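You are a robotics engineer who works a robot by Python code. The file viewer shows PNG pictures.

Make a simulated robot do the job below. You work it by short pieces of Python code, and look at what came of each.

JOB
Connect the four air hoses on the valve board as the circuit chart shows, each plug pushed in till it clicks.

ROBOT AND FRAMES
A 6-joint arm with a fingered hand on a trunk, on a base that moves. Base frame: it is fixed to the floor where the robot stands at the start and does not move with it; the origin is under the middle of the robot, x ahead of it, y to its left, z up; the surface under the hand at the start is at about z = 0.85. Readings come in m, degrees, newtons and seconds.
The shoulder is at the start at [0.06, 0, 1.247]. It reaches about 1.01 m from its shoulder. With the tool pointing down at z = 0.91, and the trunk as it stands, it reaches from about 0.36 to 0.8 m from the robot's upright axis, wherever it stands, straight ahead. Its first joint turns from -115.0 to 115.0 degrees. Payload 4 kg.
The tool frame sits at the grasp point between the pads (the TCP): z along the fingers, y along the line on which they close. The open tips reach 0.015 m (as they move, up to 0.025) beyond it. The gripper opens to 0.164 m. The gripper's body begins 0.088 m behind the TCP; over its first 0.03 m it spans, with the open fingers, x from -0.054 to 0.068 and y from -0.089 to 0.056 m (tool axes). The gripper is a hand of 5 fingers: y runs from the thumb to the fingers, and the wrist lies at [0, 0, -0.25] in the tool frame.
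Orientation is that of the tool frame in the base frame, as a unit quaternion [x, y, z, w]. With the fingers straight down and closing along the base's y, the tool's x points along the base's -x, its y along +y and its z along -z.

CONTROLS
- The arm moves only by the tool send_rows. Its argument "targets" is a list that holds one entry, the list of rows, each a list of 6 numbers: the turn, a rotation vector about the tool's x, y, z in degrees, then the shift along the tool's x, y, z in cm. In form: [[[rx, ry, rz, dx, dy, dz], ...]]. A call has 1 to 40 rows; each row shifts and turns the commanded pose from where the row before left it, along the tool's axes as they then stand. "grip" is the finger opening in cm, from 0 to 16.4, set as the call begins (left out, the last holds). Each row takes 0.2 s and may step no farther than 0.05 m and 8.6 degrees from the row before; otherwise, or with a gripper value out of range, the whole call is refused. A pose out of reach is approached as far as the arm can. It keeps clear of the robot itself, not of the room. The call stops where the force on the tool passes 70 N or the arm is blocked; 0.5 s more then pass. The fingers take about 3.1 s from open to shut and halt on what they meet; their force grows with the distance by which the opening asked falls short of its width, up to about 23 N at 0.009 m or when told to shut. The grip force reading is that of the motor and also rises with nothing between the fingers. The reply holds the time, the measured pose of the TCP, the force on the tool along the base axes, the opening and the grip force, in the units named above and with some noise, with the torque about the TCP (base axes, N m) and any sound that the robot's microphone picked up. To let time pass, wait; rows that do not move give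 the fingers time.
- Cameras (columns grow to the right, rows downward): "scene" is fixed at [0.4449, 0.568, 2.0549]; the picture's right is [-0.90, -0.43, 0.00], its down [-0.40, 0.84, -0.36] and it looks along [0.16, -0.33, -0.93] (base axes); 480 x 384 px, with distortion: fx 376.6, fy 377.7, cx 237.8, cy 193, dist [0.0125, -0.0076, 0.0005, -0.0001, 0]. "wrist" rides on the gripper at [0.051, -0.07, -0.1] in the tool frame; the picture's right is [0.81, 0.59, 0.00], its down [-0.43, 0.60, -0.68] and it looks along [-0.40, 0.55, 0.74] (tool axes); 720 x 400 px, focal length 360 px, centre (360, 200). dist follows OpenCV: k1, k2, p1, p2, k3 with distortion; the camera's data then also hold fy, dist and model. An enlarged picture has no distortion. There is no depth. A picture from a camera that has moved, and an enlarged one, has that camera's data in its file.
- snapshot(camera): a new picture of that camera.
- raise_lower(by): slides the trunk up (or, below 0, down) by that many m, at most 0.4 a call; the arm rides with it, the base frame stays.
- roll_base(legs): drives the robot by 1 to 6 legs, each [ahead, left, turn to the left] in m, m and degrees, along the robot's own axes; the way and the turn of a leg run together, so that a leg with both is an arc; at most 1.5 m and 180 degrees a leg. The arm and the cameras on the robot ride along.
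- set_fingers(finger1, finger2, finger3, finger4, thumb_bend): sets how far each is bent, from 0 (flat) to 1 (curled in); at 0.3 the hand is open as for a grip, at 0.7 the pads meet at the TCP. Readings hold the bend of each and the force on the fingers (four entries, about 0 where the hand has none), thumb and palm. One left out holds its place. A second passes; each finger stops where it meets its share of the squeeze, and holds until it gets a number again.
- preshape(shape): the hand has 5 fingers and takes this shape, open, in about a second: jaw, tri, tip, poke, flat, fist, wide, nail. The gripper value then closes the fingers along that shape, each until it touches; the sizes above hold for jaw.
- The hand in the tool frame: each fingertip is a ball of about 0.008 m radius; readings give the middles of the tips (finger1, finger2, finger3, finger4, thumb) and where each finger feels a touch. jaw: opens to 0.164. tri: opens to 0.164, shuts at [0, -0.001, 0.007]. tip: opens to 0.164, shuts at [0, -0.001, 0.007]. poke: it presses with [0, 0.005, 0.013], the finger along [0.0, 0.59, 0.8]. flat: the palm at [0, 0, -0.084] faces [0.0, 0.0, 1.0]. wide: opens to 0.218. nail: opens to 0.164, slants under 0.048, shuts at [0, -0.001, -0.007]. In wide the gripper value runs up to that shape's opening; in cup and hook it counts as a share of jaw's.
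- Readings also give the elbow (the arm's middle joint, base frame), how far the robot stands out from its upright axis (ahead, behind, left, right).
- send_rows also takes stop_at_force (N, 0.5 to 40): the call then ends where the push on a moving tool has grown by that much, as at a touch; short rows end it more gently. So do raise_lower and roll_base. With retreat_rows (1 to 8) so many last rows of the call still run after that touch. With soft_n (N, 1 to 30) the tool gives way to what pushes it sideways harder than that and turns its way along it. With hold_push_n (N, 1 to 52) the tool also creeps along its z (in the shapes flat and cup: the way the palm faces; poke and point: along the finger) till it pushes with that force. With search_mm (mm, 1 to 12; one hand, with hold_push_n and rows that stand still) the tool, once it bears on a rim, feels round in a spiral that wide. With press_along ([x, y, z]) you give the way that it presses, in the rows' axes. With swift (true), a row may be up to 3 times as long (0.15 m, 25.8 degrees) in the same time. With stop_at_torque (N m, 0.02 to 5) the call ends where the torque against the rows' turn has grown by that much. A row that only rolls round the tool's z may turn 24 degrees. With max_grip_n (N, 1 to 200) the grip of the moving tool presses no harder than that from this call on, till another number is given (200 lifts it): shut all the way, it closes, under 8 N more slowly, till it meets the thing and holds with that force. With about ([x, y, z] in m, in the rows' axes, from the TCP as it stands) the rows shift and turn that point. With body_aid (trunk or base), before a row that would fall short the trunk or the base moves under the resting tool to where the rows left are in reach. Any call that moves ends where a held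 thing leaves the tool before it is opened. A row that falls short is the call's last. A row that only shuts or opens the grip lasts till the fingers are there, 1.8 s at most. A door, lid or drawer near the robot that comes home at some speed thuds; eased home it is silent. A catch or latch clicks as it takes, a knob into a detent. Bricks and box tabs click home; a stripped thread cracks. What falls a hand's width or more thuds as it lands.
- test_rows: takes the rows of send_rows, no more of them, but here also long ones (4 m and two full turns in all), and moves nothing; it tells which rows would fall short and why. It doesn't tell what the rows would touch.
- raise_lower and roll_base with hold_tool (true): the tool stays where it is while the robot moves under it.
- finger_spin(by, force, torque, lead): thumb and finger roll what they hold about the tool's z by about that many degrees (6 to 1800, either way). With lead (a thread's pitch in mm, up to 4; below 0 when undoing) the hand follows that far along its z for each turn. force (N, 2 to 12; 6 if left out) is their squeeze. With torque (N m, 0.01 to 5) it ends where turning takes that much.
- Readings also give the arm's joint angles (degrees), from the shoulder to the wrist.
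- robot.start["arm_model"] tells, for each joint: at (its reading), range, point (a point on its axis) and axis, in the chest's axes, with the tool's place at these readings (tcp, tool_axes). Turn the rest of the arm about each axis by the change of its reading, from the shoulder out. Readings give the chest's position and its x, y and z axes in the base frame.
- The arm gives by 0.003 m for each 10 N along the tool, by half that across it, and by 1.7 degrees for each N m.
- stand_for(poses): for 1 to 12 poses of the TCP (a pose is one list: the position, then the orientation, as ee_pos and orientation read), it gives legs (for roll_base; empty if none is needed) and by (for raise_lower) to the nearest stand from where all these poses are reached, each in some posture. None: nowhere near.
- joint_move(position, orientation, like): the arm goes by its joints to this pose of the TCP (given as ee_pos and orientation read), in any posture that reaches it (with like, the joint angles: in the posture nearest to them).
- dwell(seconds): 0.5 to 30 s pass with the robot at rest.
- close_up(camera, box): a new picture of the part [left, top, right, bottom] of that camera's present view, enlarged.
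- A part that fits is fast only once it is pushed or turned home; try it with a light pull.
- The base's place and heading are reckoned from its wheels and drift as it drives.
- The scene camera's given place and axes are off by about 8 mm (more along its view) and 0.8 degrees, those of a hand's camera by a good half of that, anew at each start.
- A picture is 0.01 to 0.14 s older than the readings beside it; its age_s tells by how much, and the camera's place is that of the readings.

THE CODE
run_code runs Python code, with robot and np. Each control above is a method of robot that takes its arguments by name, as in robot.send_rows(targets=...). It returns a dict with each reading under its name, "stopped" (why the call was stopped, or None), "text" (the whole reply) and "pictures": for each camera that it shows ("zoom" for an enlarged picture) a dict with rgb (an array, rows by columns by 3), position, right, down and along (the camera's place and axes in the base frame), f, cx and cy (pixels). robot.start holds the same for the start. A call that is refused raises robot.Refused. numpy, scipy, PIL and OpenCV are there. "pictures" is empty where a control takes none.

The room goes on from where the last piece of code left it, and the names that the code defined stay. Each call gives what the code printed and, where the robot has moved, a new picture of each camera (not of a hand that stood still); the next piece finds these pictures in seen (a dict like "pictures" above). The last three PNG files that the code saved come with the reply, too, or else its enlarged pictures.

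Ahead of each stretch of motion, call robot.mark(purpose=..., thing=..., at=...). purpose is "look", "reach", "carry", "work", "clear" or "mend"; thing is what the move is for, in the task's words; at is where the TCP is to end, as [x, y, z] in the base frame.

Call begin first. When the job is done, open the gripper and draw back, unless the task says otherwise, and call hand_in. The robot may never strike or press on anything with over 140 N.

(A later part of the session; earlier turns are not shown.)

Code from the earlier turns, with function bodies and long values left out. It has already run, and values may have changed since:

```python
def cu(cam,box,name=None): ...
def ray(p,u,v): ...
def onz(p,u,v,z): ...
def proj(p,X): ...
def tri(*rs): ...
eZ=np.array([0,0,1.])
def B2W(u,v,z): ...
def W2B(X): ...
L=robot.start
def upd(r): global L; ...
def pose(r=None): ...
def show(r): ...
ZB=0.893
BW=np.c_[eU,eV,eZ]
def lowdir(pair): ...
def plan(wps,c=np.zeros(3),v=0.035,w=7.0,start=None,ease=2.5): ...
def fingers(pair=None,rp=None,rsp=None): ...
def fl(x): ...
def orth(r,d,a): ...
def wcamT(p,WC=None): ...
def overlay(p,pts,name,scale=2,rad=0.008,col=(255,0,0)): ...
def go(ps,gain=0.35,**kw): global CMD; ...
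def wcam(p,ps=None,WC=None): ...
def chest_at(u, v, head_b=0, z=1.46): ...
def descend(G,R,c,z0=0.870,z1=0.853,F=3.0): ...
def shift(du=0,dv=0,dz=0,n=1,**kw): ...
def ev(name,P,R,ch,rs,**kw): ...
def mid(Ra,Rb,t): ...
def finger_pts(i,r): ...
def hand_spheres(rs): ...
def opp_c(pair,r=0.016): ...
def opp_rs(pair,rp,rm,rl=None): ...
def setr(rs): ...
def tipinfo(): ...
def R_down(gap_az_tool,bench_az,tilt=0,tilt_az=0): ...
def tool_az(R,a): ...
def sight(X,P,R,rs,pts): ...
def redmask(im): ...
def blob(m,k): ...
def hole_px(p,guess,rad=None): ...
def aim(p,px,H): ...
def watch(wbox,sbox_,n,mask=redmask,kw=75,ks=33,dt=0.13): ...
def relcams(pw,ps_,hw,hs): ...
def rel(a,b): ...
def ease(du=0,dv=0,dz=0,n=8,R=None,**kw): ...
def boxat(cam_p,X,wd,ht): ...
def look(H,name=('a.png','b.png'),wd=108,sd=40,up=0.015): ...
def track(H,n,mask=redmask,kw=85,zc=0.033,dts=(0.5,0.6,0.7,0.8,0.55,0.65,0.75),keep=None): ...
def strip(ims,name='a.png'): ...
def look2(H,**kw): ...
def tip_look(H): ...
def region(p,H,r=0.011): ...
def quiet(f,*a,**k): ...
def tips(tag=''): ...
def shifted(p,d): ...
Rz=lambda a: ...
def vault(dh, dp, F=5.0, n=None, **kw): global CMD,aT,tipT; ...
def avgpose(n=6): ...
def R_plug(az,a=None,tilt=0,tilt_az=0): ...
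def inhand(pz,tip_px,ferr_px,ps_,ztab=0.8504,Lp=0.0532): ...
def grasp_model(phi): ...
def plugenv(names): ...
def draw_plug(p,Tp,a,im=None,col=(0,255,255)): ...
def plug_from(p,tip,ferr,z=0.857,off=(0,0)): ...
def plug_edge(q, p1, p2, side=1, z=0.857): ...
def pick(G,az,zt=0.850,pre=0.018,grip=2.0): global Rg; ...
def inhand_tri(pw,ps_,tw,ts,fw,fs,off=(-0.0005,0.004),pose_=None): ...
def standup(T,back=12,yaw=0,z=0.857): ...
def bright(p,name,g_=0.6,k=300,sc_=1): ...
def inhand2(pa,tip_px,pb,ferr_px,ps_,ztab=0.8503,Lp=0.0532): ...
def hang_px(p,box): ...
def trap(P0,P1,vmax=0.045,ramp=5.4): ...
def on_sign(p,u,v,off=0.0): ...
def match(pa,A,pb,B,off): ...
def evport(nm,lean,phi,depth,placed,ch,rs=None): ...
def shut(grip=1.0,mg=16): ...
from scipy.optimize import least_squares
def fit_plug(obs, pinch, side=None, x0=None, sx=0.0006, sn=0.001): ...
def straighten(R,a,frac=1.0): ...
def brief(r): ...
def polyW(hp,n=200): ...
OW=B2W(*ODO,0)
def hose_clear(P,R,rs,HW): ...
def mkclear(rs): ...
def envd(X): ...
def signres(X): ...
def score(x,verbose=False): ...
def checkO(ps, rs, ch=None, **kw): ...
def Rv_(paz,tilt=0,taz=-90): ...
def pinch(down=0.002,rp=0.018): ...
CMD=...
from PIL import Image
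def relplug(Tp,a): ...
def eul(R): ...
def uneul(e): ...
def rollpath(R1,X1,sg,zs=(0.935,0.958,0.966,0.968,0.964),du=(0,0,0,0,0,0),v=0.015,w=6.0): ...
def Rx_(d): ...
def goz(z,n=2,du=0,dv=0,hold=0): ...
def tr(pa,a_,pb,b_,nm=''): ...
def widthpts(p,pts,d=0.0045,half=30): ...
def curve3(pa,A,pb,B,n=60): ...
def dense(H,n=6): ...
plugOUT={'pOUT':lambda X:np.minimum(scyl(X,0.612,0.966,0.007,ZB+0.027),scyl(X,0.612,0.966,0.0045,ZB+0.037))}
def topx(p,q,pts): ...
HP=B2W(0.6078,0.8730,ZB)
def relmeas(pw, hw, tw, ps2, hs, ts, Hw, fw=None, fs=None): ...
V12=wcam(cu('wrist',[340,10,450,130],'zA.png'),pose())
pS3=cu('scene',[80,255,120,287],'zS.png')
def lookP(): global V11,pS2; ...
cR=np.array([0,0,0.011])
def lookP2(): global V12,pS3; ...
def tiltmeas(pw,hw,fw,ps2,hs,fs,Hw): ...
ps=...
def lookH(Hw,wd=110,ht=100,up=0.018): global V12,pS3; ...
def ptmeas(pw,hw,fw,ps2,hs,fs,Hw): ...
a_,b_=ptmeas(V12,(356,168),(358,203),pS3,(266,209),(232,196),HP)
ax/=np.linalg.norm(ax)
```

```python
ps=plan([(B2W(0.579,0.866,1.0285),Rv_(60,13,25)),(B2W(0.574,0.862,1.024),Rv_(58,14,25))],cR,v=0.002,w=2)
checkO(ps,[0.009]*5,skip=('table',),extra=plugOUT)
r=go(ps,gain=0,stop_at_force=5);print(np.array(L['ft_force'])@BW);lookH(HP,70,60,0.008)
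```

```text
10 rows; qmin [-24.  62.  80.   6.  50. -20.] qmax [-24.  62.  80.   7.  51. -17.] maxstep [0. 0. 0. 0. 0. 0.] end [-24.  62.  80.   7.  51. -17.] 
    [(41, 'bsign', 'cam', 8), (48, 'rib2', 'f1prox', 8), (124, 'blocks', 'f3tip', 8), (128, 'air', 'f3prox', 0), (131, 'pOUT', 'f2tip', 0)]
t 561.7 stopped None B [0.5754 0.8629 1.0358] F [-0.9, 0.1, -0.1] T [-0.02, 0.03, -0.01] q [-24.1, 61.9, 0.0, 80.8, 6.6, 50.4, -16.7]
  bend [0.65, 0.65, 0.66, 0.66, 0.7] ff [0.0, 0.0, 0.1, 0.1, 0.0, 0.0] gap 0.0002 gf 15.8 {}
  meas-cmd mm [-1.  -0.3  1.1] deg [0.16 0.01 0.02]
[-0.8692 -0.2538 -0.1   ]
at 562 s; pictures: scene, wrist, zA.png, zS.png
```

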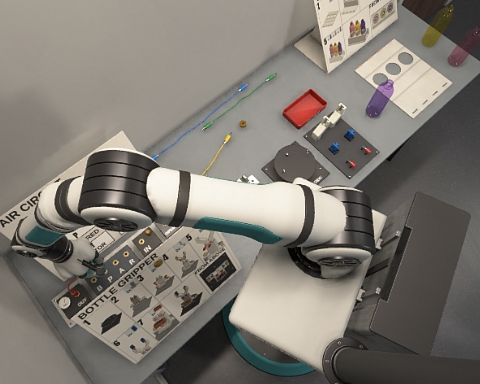

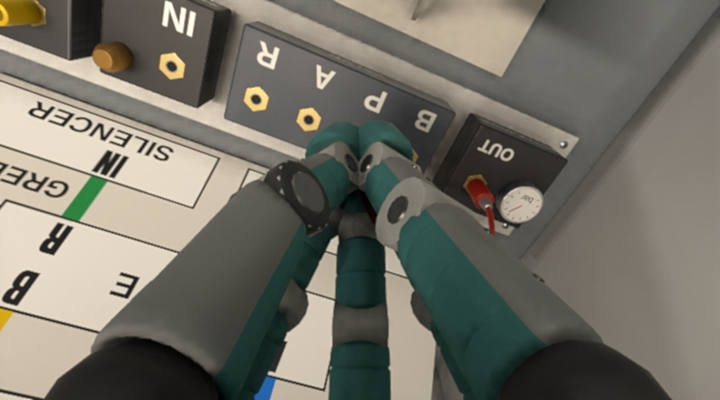

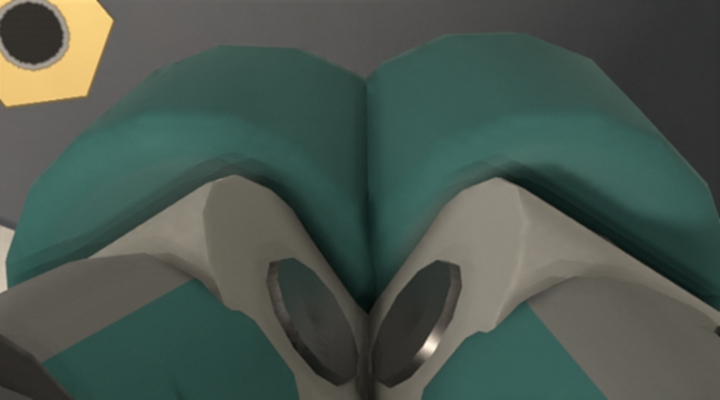

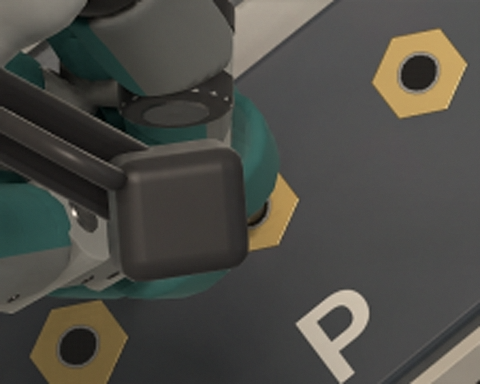

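```python
ps=plan([(B2W(0.588,0.866,1.024),Rv_(80,8,25)),(B2W(0.602,0.866,1.023),Rv_(102,0,25))],cR,v=0.004,w=4)
checkO(ps,[0.009]*5,skip=('table',),extra=plugOUT)
r=go(ps,gain=0,stop_at_force=5);print(np.array(L['ft_force'])@BW);lookH(HP,90,80,0.015)
```

```text
14 rows; qmin [-25.  57.  80.   0.  33. -55.] qmax [-24.  62.  90.   7.  50. -17.] maxstep [0. 0. 1. 1. 2. 4.] end [-25.  57.  90.   0.  33. -55.] 
    [(41, 'bsign', 'cam', 0), (48, 'rib2', 'f1prox', 0), (117, 'air', 'f4prox', 13), (124, 'blocks', 'f3tip', 0), (126, 'pOUT', 'f3tip', 10)]
t 564.8 stopped None B [0.6029 0.8666 1.0342] F [0.6, 0.3, -0.3] T [0.01, -0.02, 0.01] q [-24.5, 57.3, 0.0, 89.7, 0.6, 32.9, -56.1]
  bend [0.65, 0.65, 0.66, 0.66, 0.7] ff [0.1, 0.0, 0.0, 0.1, 0.1, 0.0] gap 0.0002 gf 15.2 {}
  meas-cmd mm [0.9 0.6 0.2] deg [0.18 0.18 0.18]
[ 0.4385  0.5077 -0.3   ]
at 565 s; pictures: scene, wrist, zA.png, zS.png
```

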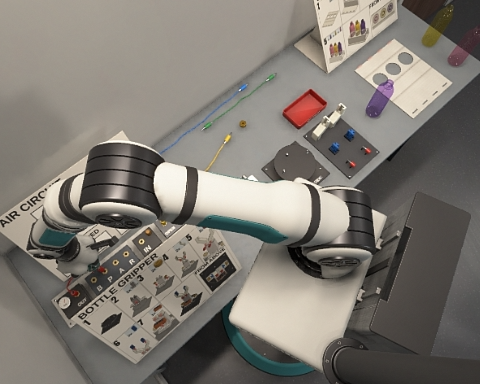

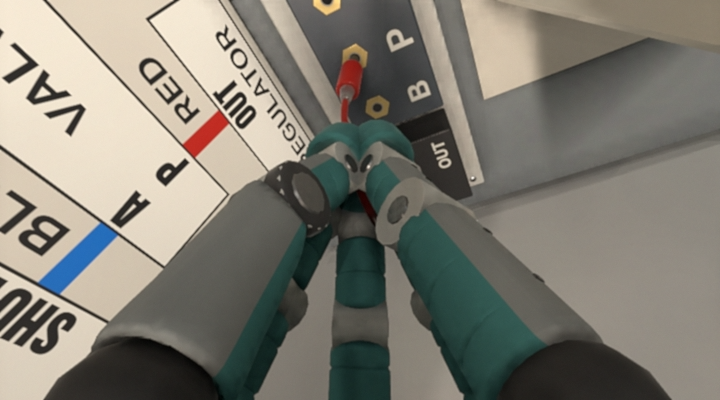

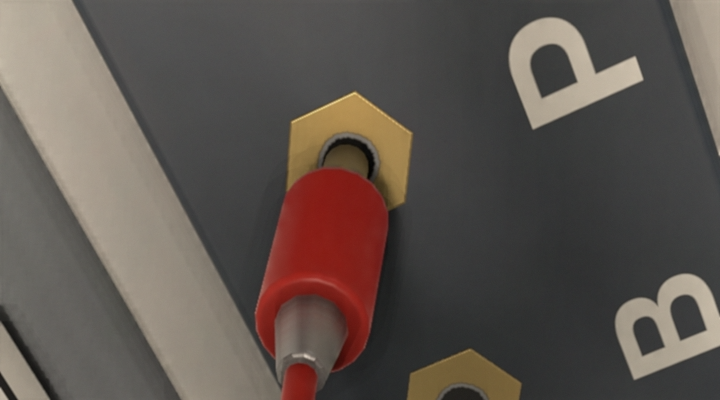

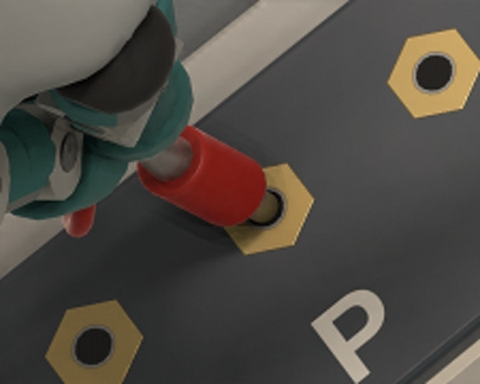

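```python
def holefit(obs,Hw):
    def res(x):
        ax=B2W(x[1],x[2],1);ax/=np.linalg.norm(ax)
        return np.concatenate([(proj(p,Hw+ax*(s-x[0]))-np.array(px))/(p['f']/np.linalg.norm(p['position']-Hw)*0.0003) for p,s,px in obs])
    s=least_squares(res,[0.003,0,0],x_scale=[1e-3,0.02,0.02]);J=s.jac;cov=np.linalg.inv(J.T@J)
    print('depth',round(s.x[0]*1000,1),'+-',round(np.sqrt(cov[0,0])*1000,1),'tilt',np.round(np.degrees(np.arctan(s.x[1:])),1),'res',np.round(s.fun,1));ax=B2W(s.x[1],s.x[2],1);ax/=np.linalg.norm(ax);return Hw-ax*s.x[0],-ax
a_,b_=ptmeas(V12,(349,161),(312,323),pS3,(266,209),(172,160),HP)
Tq,aq=holefit([(a_,0.0532,(302,371)),(a_,0.0435,(312,323)),(a_,0.018,(335,213)),(b_,0.0435,(172,160)),(b_,0.018,(234,194))],HP)
Image.fromarray(draw_plug(a_,Tq,aq)).save('zA.png');Image.fromarray(draw_plug(b_,Tq,aq)).resize((960,768)).save('zS.png')
```

```text
point - hole mm [ 5.6  2.3 38.4] miss 0.1
depth 4.7 +- 0.5 tilt [8.5 3.7] res [-0.1 -0.7  0.1  0.   1.1 -0.2 -1.   0.2 -0.1 -0.9]
at 565 s; pictures: zA.png, zS.png
```

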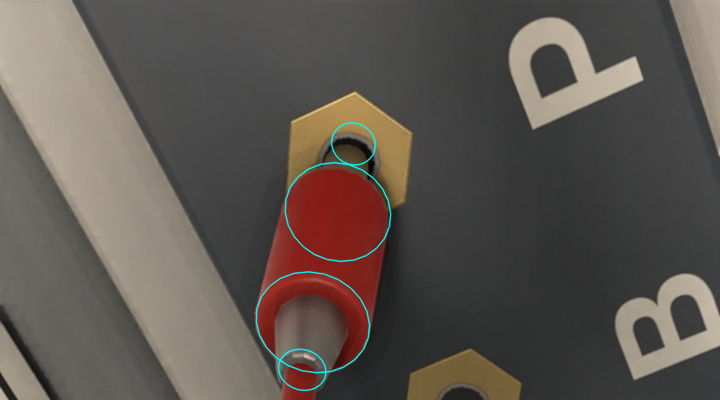

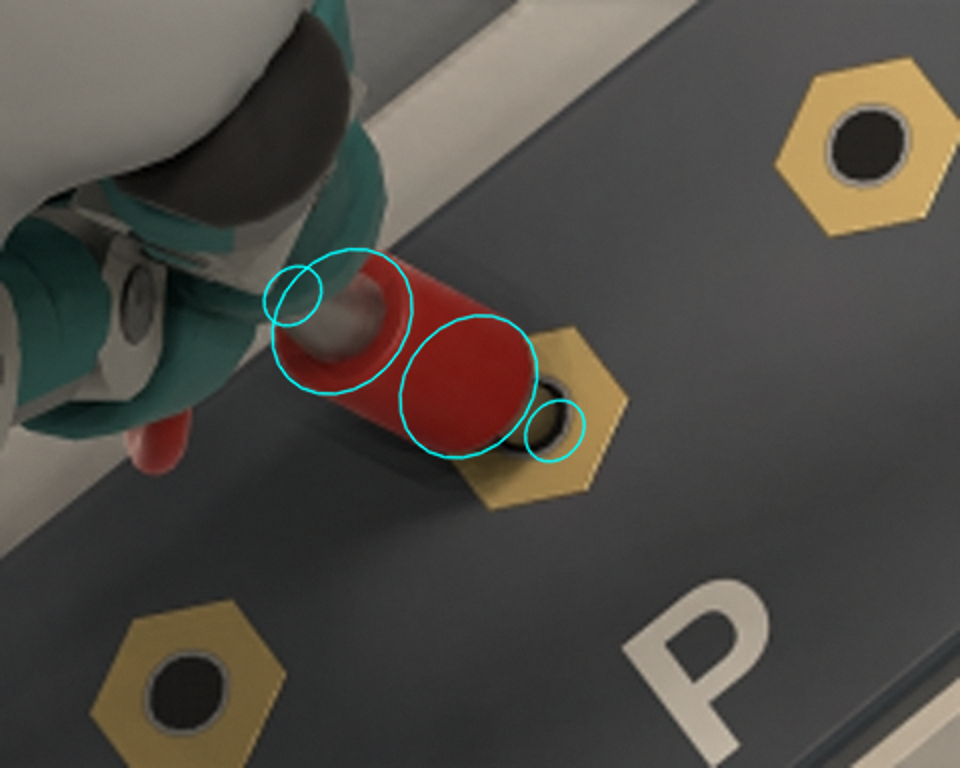

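```python
robot.mark(purpose='reach',thing='red plug body in P',at=[float(x) for x in HP+eZ*0.036])
ps=[tuple(CMD)]*2+plan([(B2W(0.612,0.875,1.030),Rv_(100))],v=0.005)
r=go(ps,grip=4.8)
V12=wcam(robot.snapshot(camera='wrist')['pictures']['wrist'],pose());Image.fromarray(V12['rgb']).resize((1440,800),Image.BICUBIC).save('w.png')
pS=cu('scene',[25,220,135,308],'zS.png')
```

```text
t 567.1 stopped None B [0.6125 0.8756 1.0306] F [0.6, -0.6, -0.2] T [-0.01, 0.0, -0.03] q [-24.5, 59.1, 0.0, 86.4, 0.5, 34.1, -54.0]
  bend [0.58, 0.58, 0.58, 0.58, 0.58] ff [0.0, 0.0, 0.0, 0.0, 0.0, 0.0] gap 0.0488 gf 0.0 {}
  meas-cmd mm [0.5 0.6 0.6] deg [ 0.36 -0.01  0.22]
at 567 s; pictures: scene, wrist, w.png, zS.png
```

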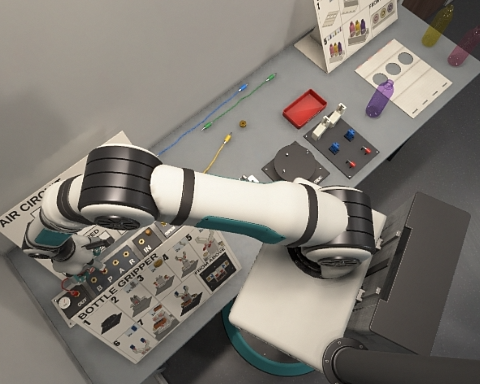

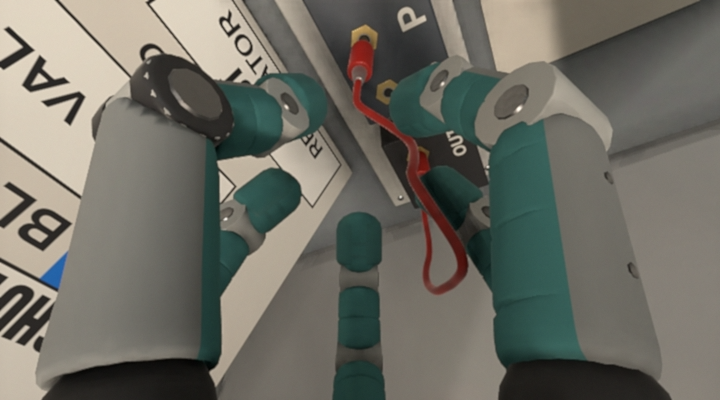

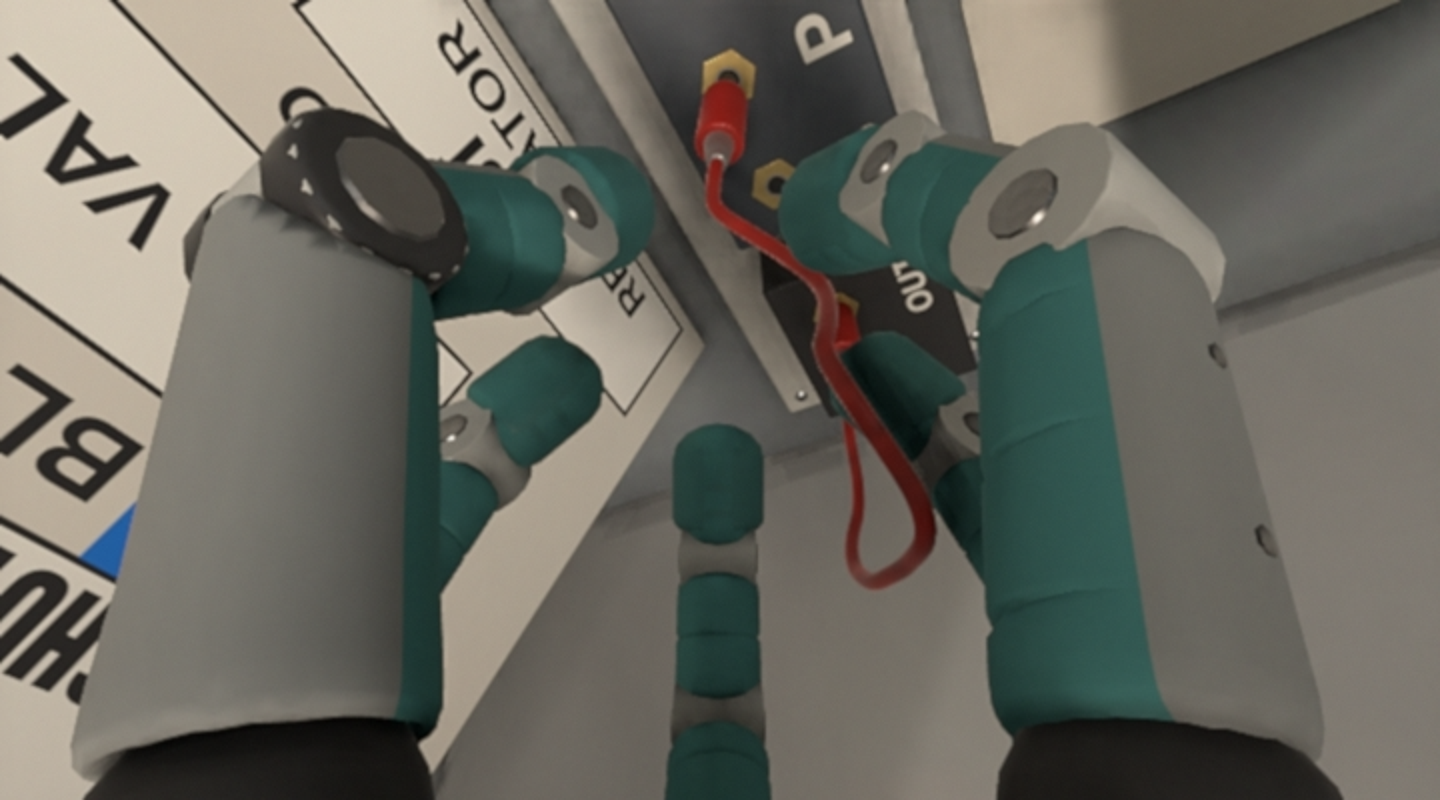

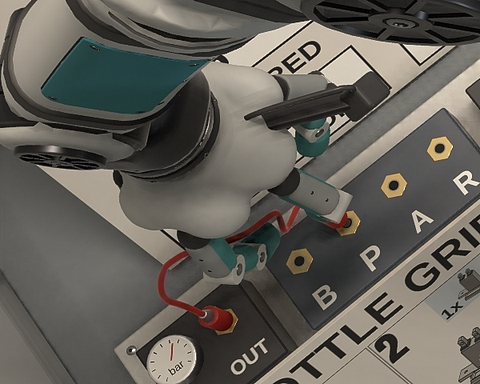

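```python
Rv=Rv_(110);offR=np.array([-0.0015,0.0022,0]);P1=HP+eZ*0.036-Rv@offR;print(W2B(P1))
ps=plan([(B2W(0.606,0.876,1.015),Rv_(112)),(B2W(0.606,0.875,0.97),Rv_(112)),(P1,Rv)],v=0.010)
checkO(ps,[0.031]*5,skip=('table',),extra=plugOUT)
r=go(ps,grip=4.4,stop_at_force=5);tips()
pz=cu('wrist',[290,110,470,290],'z.png')
```

```text
[0.6071 0.8704 0.929 ]
13 rows; qmin [-25.  59.  79.   0.  29. -65.] qmax [-24.  73.  86.   0.  34. -54.] maxstep [0. 1. 1. 0. 1. 5.] end [-25.  73.  79.   0.  29. -63.] 
    [(20, 'blocks', 'f1tip', 12), (45, 'pOUT', 'f3mid', 11), (50, 'air', 'f4prox', 12), (50, 'rib2', 'f2prox', 10), (60, 'bsign', 'palm', 2)]
t 571.5 stopped stopped in row 11: the force on the tool changed by as much as was asked; the commanded pose now lies on the row's line, as far along as the tool got B [0.6073 0.8738 0.9482] F [1.2, -0.2, 2.0] T [0.0, -0.08, -0.02] q [-24.8, 69.6, 0.0, 80.8, 0.2, 29.2, -64.2]
  bend [0.6, 0.59, 0.59, 0.59, 0.6] ff [0.1, 0.1, 0.0, 0.7, 0.0, 0.1] gap 0.0429 gf 0.0 {'touch': [None, None, None, [-0.0245, -0.0078, 0.0129], None]}
  meas-cmd mm [0.8 0.6 0.4] deg [ 0.23 -0.28 -0.02]
  r [28.7 29.6 30.  31.1 29.8] az [ 109.   36.  -37. -108. -180.] z [7.4 6.4 7.1 7.2 6.8]
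    pair [0.5824 0.8899 0.9417] [0.6154 0.9027 0.9413] sep 35.4
    touch 3 [-5.3 -0.2 -5.7] tool [5.1 1.7 5.7]
at 571 s; pictures: scene, wrist, z.png
```

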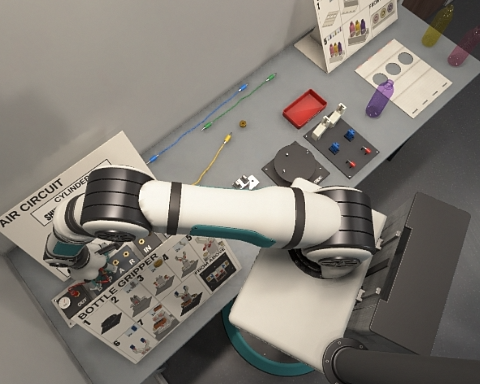

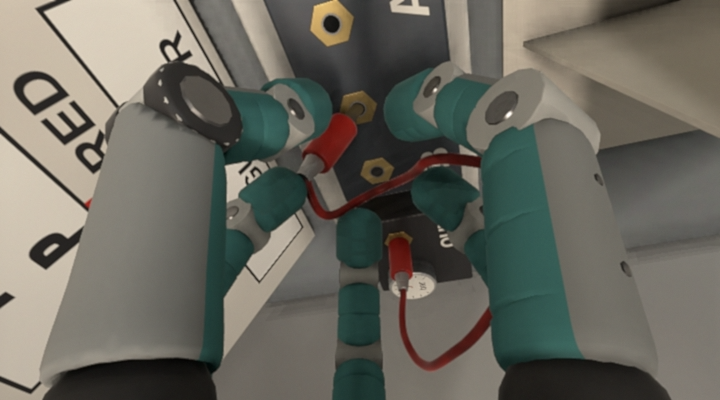

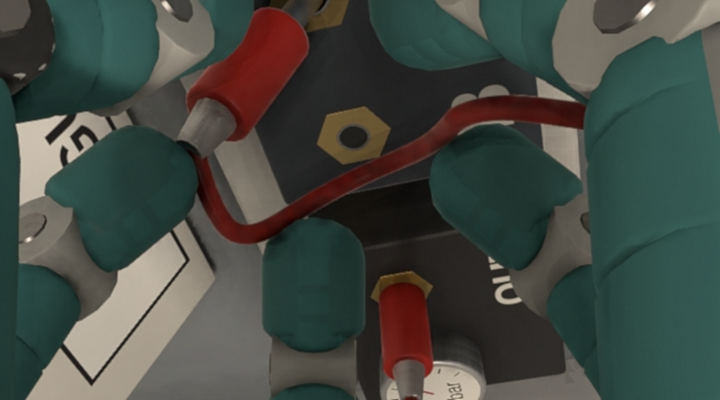

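```python
V12=wcam(cu('wrist',[275,85,405,195],'zA.png'),pose())
pS3=cu('scene',[70,245,120,285],'zS.png')
P,R=pose()
for t in L['fingertips']: print(W2B(P+R@np.array(t)))
```

```text
[0.5852 0.8555 0.9406]
[0.5824 0.8899 0.9417]
[0.6154 0.9027 0.9413]
[0.6383 0.8755 0.9412]
[0.6181 0.846  0.9413]
at 571 s; pictures: zA.png, zS.png
```

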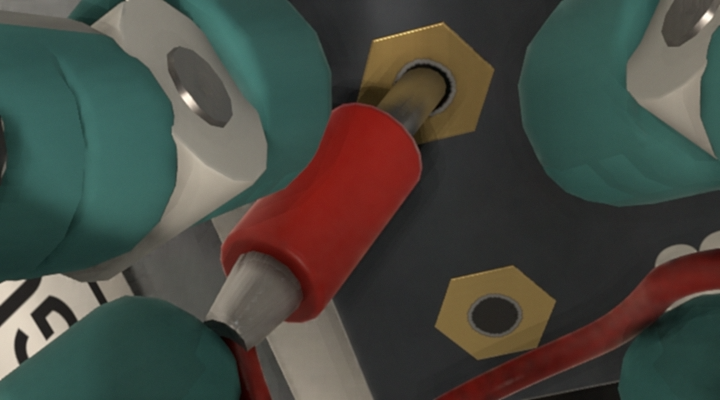

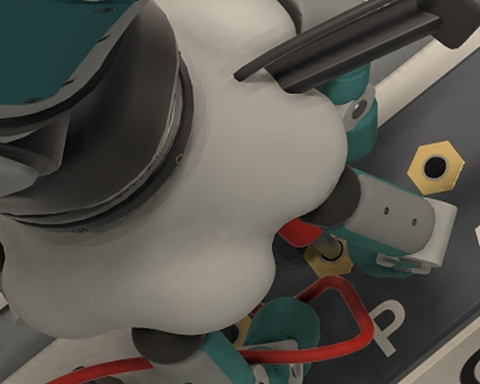

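```python
a_=dict(V12);Hm=onz(V12,427,86,ZB);print('hole',W2B(Hm))
Tq,aq=holefit([(a_,0.0532,(228,333)),(a_,0.0435,(268,275)),(a_,0.018,(374,146))],Hm)
for s_ in (0.0532,0.0435,0.035,0.03): print(s_,W2B(Tq-aq*s_))
Image.fromarray(draw_plug(a_,Tq,aq)).save('zA.png')
```

```text
hole [0.6084 0.8729 0.893 ]
depth 3.9 +- 0.7 tilt [27.6  0.2] res [-1.2 -0.6  1.3  0.5  1.   0.9]
0.0532 [0.6313 0.8731 0.9367]
0.0435 [0.6268 0.873  0.9281]
0.035 [0.6229 0.873  0.9206]
0.03 [0.6206 0.873  0.9162]
at 571 s; pictures: zA.png
```

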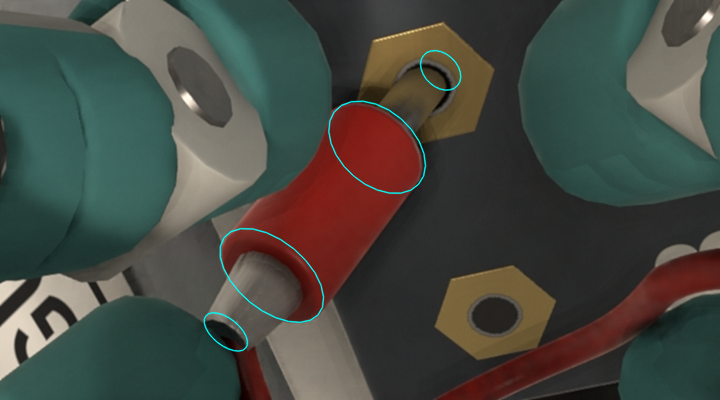

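```python
robot.mark(purpose='mend',thing='red plug leaning in P',at=[float(x) for x in CMD[0]])
P0=CMD[0]+B2W(0.0,-0.0015,0.0015)
r=go([(CMD[0]+(P0-CMD[0])*f_,CMD[1]) for f_ in (0.3,0.7,1,1,1)],grip=2.6,max_grip_n=7,gain=0);tips()
V12=wcam(cu('wrist',[275,85,445,235],'zA.png'),pose())
```

```text
t 573.8 stopped None B [0.6083 0.87   0.9495] F [1.0, 0.3, 0.6] T [-0.01, -0.02, -0.02] q [-24.6, 69.4, 0.0, 81.1, 0.1, 29.6, -64.3]
  bend [0.64, 0.63, 0.63, 0.63, 0.63] ff [0.1, 0.1, 0.0, 0.0, 0.0, 0.0] gap 0.0259 gf 0.0 {}
  meas-cmd mm [ 1.9 -1.6  0.2] deg [-0.15  0.06 -0.02]
  r [20.7 20.7 22.6 20.6 21.6] az [ 108.   34.  -38. -105. -180.] z [6.5 6.8 7.  7.7 7. ]
    pair [0.5913 0.8817 0.9427] [0.615  0.8916 0.9424] sep 25.7
at 574 s; pictures: scene, wrist, zA.png
```

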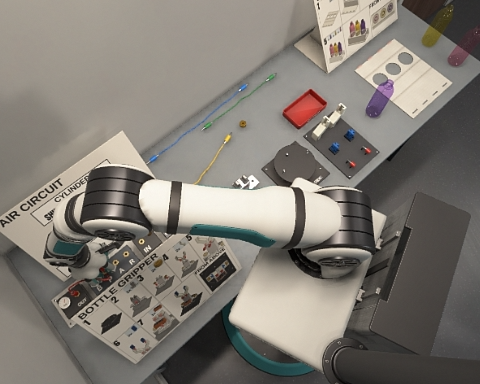

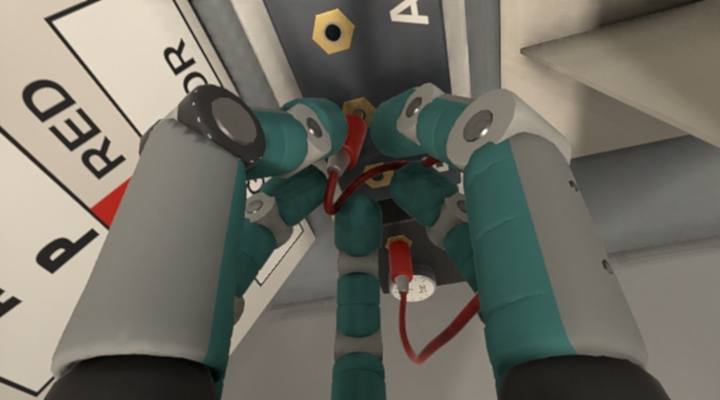

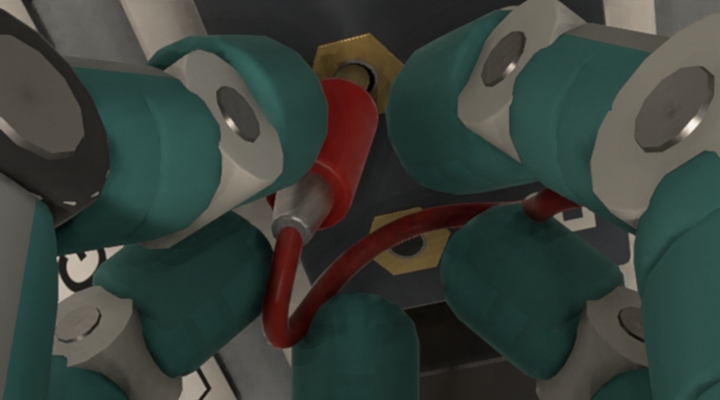

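```python
Hm=onz(V12,355,78,ZB);print('hole',W2B(Hm))
Tq,aq=holefit([(V12,0.0532,(291,228)),(V12,0.0435,(312,188)),(V12,0.018,(338,116))],Hm)
for s_ in (0.0532,0.0435,0.035): print(s_,W2B(Tq-aq*s_))
Image.fromarray(draw_plug(V12,Tq,aq)).save('zA.png')
print(W2B(pose()[0]))
```

```text
hole [0.6103 0.8723 0.893 ]
depth 2.6 +- 1.0 tilt [ 8.2 -7.3] res [ 1.7 -1.4 -2.5  2.   0.9 -0.4]
0.0532 [0.6174 0.8659 0.9426]
0.0435 [0.616  0.8671 0.9331]
0.035 [0.6148 0.8682 0.9248]
[0.6083 0.87   0.9495]
at 574 s; pictures: zA.png
```

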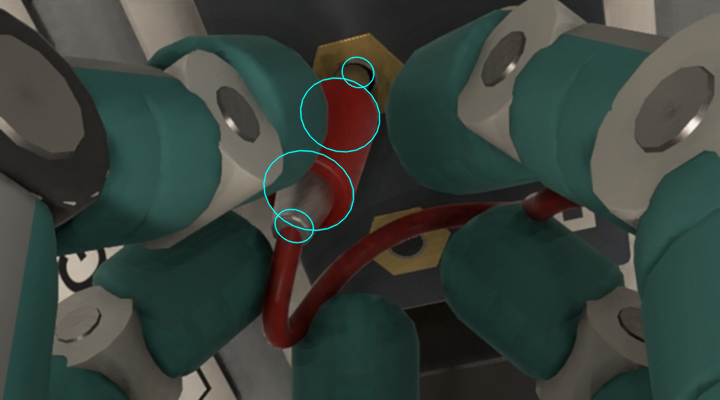

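```python
robot.mark(purpose='reach',thing='red plug body in P',at=[float(x) for x in CMD[0]-eZ*0.019])
ps=plan([(CMD[0]+B2W(0.004,-0.002,-0.004),CMD[1]),(CMD[0]+B2W(0.0045,-0.0015,-0.019),CMD[1])],v=0.004,ease=1.5)
r=go(ps,gain=0,stop_at_force=3);tips()
V12=wcam(cu('wrist',[275,85,445,255],'zA.png'),pose())
```

```text
t 575.7 stopped None B [0.6127 0.8685 0.9303] F [-0.2, -1.5, 0.6] T [0.0, -0.01, 0.02] q [-24.1, 72.5, 0.0, 78.2, 0.1, 29.4, -64.8]
  bend [0.64, 0.64, 0.64, 0.64, 0.63] ff [0.0, 0.0, 0.0, 0.1, 0.0, 0.0] gap 0.0265 gf 0.0 {}
  meas-cmd mm [ 1.8 -1.6 -0. ] deg [-0.15  0.06 -0.02]
  r [20.7 20.5 20.7 21.3 21.6] az [ 108.   34.  -34. -105. -180.] z [6.5 5.9 7.5 6.  7. ]
    pair [0.5958 0.8802 0.9244] [0.6174 0.8886 0.9227] sep 23.3
at 576 s; pictures: scene, wrist, zA.png
```

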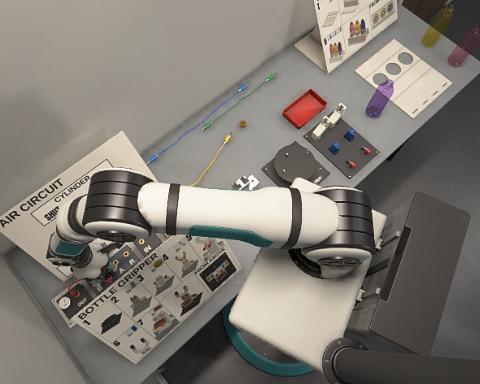

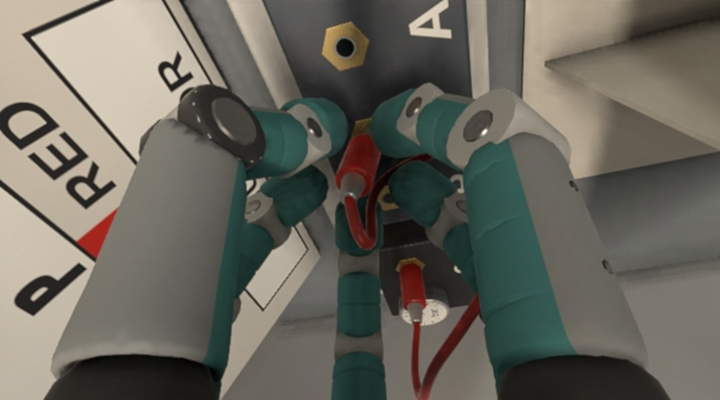

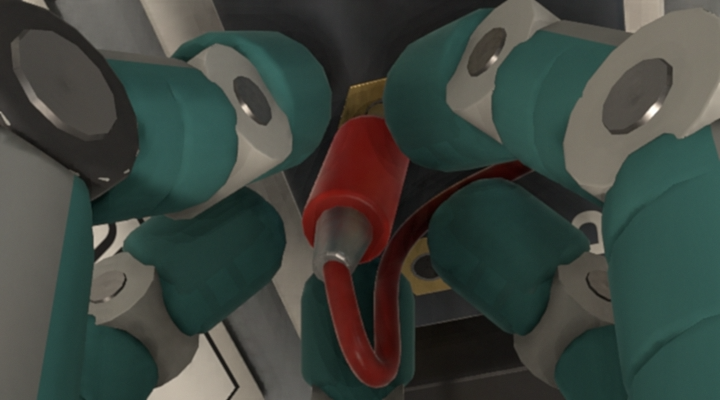

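```python
r=setr([0.015,None,0.015,0.015,0.015]);tips()
r=setr([None,0.050,None,None,None]);tips()
V12=wcam(cu('wrist',[255,85,505,335],'zA.png'),pose())
```

```text
t 576.6 stopped None B [0.6107 0.8684 0.9291] F [-0.3, 0.1, -0.8] T [0.0, 0.0, 0.03] q [-24.1, 72.6, 0.0, 78.1, 0.1, 29.4, -64.7]
  bend [0.66, 0.64, 0.65, 0.66, 0.66] ff [0.0, 0.1, 0.1, 0.1, 0.0, 0.0] gap 0.0042 gf 0.1 {}
  r [16.2 20.5 17.4 17.2 15.8] az [ 108.   34.  -38. -108.  179.] z [6.6 5.9 7.8 6.1 7.4]
  r [16.2 20.5 17.4 17.2 15.8] az [ 108.   34.  -38. -108.  179.] z [6.6 5.9 7.8 6.1 7.4]
    pair [0.5938 0.88   0.9232] [0.6159 0.8849 0.9213] sep 22.7
t 577.5 stopped None B [0.6106 0.8682 0.9291] F [-0.6, -0.7, 0.6] T [-0.02, -0.02, 0.02] q [-24.1, 72.6, 0.0, 78.1, 0.1, 29.4, -64.8]
  bend [0.66, 0.62, 0.65, 0.66, 0.66] ff [0.0, 0.1, 0.0, 0.0, 0.0, 0.0] gap 0.004 gf 0.0 {}
  r [15.9 23.9 17.4 15.7 15.8] az [ 109.   34.  -38. -108.  179.] z [6.5 6.  7.8 6.  7.4]
  r [15.9 23.9 17.4 15.7 15.8] az [ 109.   34.  -38. -108.  179.] z [6.5 6.  7.8 6.  7.4]
    pair [0.5911 0.8819 0.9231] [0.6159 0.8848 0.9213] sep 25.0
at 578 s; pictures: scene, wrist, zA.png
```

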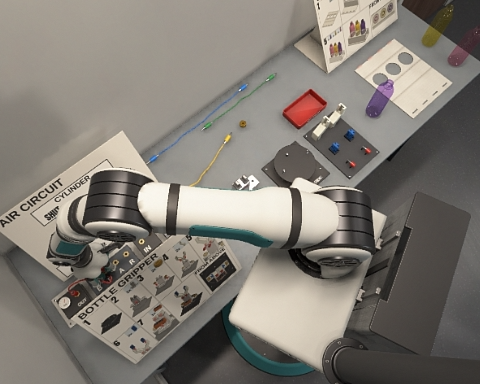

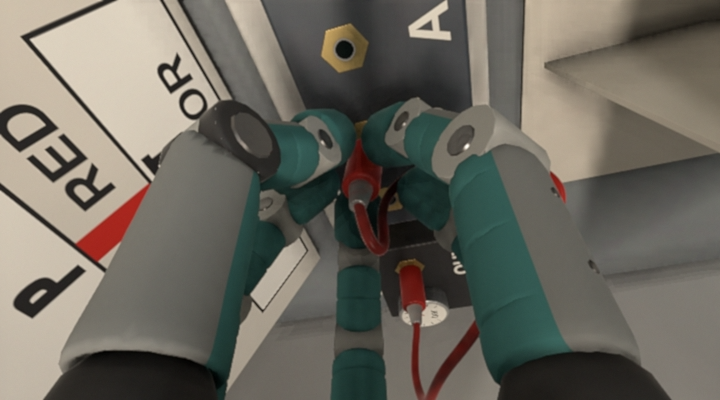

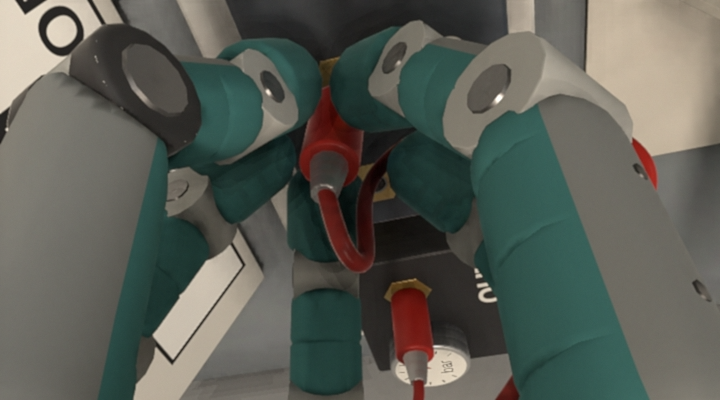

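```python
r=upd(robot.dwell(seconds=0.5));show(r);tips()
V12=wcam(cu('wrist',[255,85,605,400],'zA.png'),pose())
pS3=cu('scene',[55,240,125,296],'zS.png')
```

```text
t 578.1 stopped None B [0.6107 0.8683 0.929 ] F [0.0, -0.1, 0.4] T [0.01, 0.01, 0.0] q [-24.1, 72.6, 0.0, 78.1, 0.1, 29.4, -64.8]
  bend [0.66, 0.61, 0.65, 0.66, 0.66] ff [0.0, 0.1, 0.0, 0.0, 0.1, 0.1] gap 0.004 gf 0.0 {}
  r [15.9 28.8 17.4 15.7 15.8] az [ 109.   36.  -38. -108.  179.] z [6.5 4.7 7.8 6.  7.4]
    pair [0.5865 0.884  0.9243] [0.616  0.8848 0.9212] sep 29.6
at 579 s; pictures: scene, wrist, zA.png, zS.png
```

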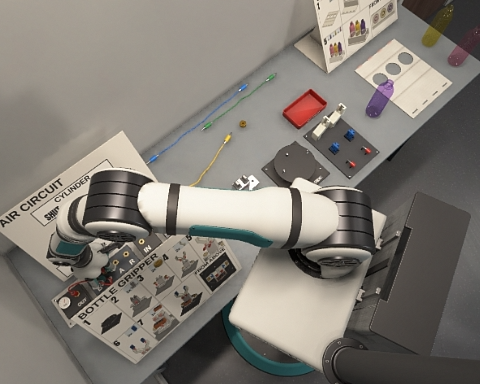

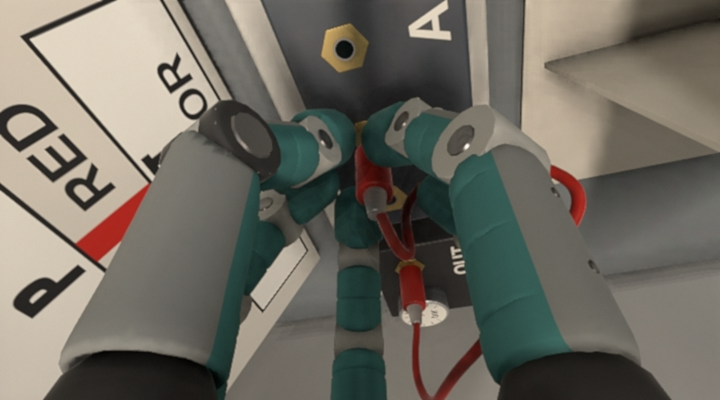

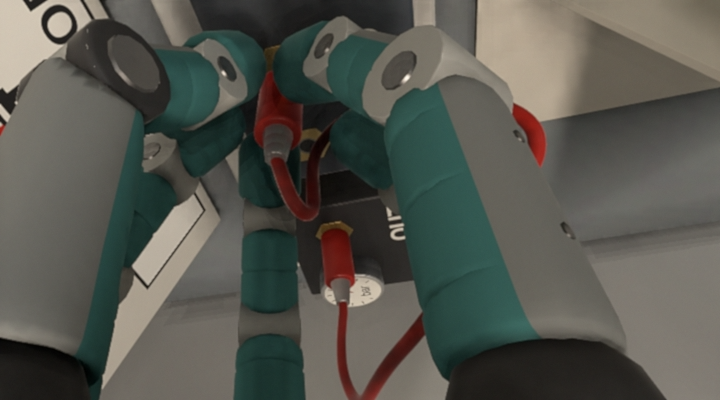

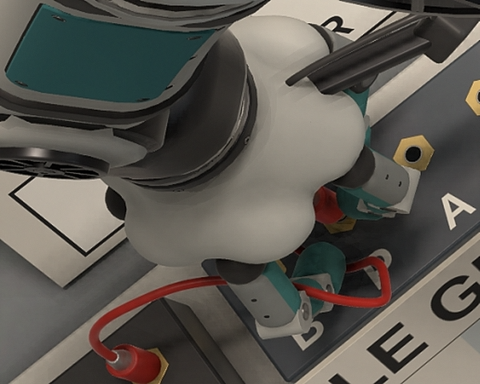

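```python
V12=wcam(cu('wrist',[255,85,605,400],'zA.png'),pose())
pS3=cu('scene',[55,240,125,296],'zS.png')
```

```text
at 582 s; pictures: zA.png, zS.png
```

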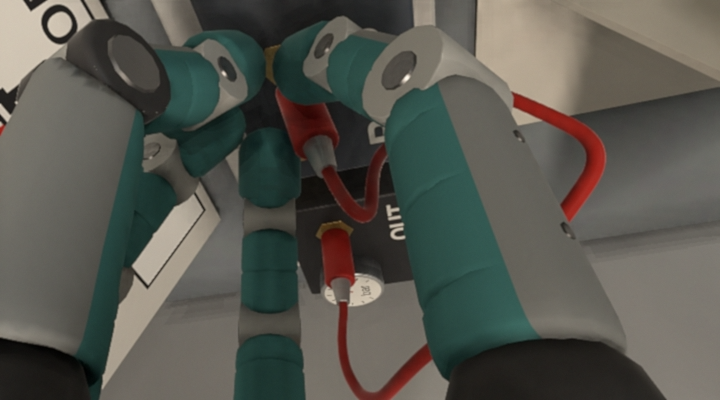

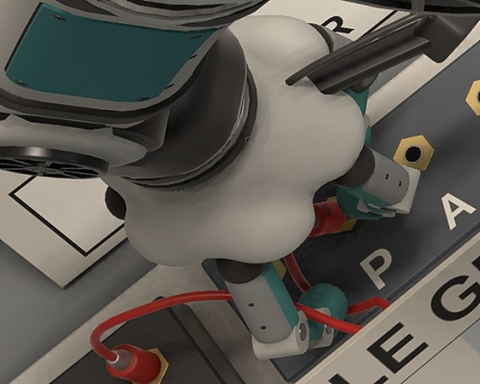

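```python
r=setr([None,0.021,None,None,None])
r=go([tuple(CMD)]*6,gain=0,max_grip_n=16);tips()
V12=wcam(cu('wrist',[275,85,445,255],'zA.png'),pose())
pS3=cu('scene',[55,240,125,296],'zS.png')
```

```text
t 587.2 stopped None B [0.6107 0.8683 0.9292] F [-0.6, 0.2, 1.1] T [0.06, 0.04, 0.04] q [-24.1, 72.6, 0.0, 78.1, 0.2, 29.4, -64.8]
  bend [0.66, 0.53, 0.65, 0.66, 0.66] ff [0.1, 0.0, 0.0, 0.0, 0.0, 0.0] gap 0.0041 gf 0.0 {}
  r [15.9 40.4 17.4 15.7 15.8] az [ 109.   36.  -38. -108.  179.] z [6.5 7.5 7.8 6.  7.4]
t 588.6 stopped None B [0.6107 0.8683 0.9291] F [0.4, 0.7, 0.0] T [-0.01, -0.02, 0.01] q [-24.1, 72.6, 0.0, 78.1, 0.1, 29.4, -64.8]
  bend [0.66, 0.63, 0.65, 0.66, 0.66] ff [0.0, 0.1, 0.2, 0.0, 0.1, 0.1] gap 0.004 gf 0.2 {}
  meas-cmd mm [-0.2 -1.8 -1.2] deg [-0.15  0.06 -0.02]
  r [15.9 23.2 17.4 15.7 15.8] az [ 109.   37.  -38. -108.  179.] z [6.5 7.3 7.8 6.  7.4]
    pair [0.591  0.8804 0.9218] [0.616  0.8848 0.9213] sep 25.4
at 589 s; pictures: scene, wrist, zA.png, zS.png
```

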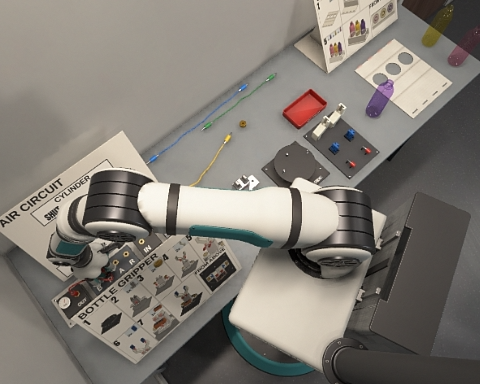

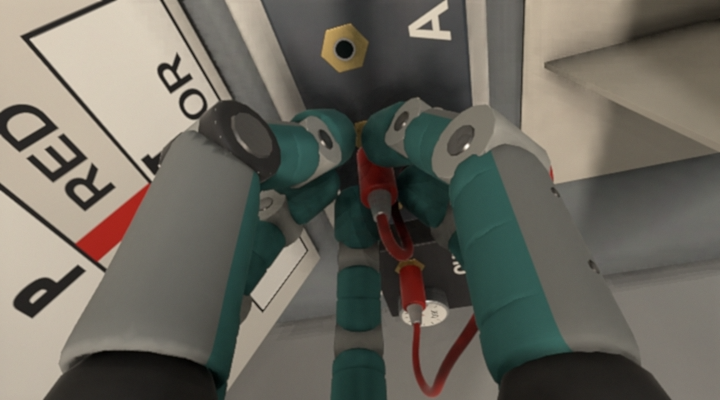

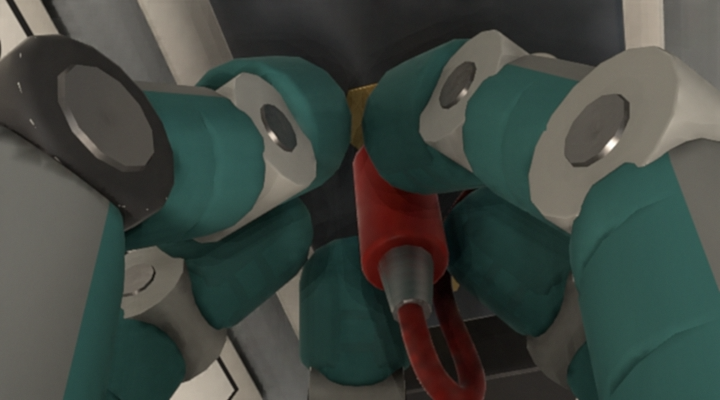

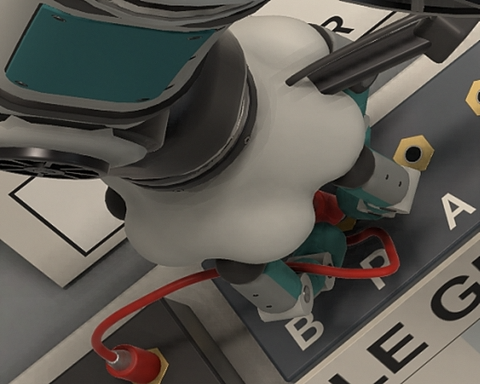

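```python
P0=CMD[0]+B2W(-0.0022,0.0018,-0.0005)
r=go([((CMD[0]+P0)/2,CMD[1])]+[(P0,CMD[1])]*6,grip=0,max_grip_n=200,gain=0);tips();print(np.array(L['ft_force'])@BW)
V12=wcam(cu('wrist',[305,110,425,260],'zA.png'),pose())
pS3=cu('scene',[55,240,125,296],'zS.png')
```

```text
t 590.5 stopped None B [0.6103 0.87   0.9279] F [2.0, -2.9, -0.2] T [-0.1, -0.05, -0.02] q [-24.4, 72.6, 0.0, 78.1, -0.2, 29.3, -64.1]
  bend [0.69, 0.65, 0.68, 0.68, 0.7] ff [20.5, 18.4, 20.7, 0.0, 33.9, 0.0] gap 0.0002 gf 23.5 {'touch': [[0.0073, -0.0011, 0.0061], [0.0085, 0.0118, 0.0048], [-0.005, 0.0082, 0.0061], None, [-0.0001, -0.002, 0.008]]}
  meas-cmd mm [ 1.6 -1.9 -1.9] deg [-0.11 -0.04 -0.02]
  r [11.6 18.4 14.1  8.   5.4] az [ 107.   37.  -33.  -84. -177.] z [ 6.4  5.4  5.9 10.3  7.6]
    pair [0.5947 0.8798 0.9225] [0.6132 0.8839 0.922 ] sep 18.9
    touch 0 [2.8 3.4 0.3] tool [-3.8  2.2 -0.3]
    touch 1 [ 3.5 -1.8  0.6] tool [-2.6 -2.9 -0.6]
    touch 2 [-1.1 -4.4 -0.2] tool [ 2.6 -3.7  0.2]
    touch 4 [-1.4  3.1 -0.4] tool [0.2 3.4 0.4]
[ 2.9615 -1.9078 -0.2   ]
at 590 s; pictures: scene, wrist, zA.png, zS.png
```

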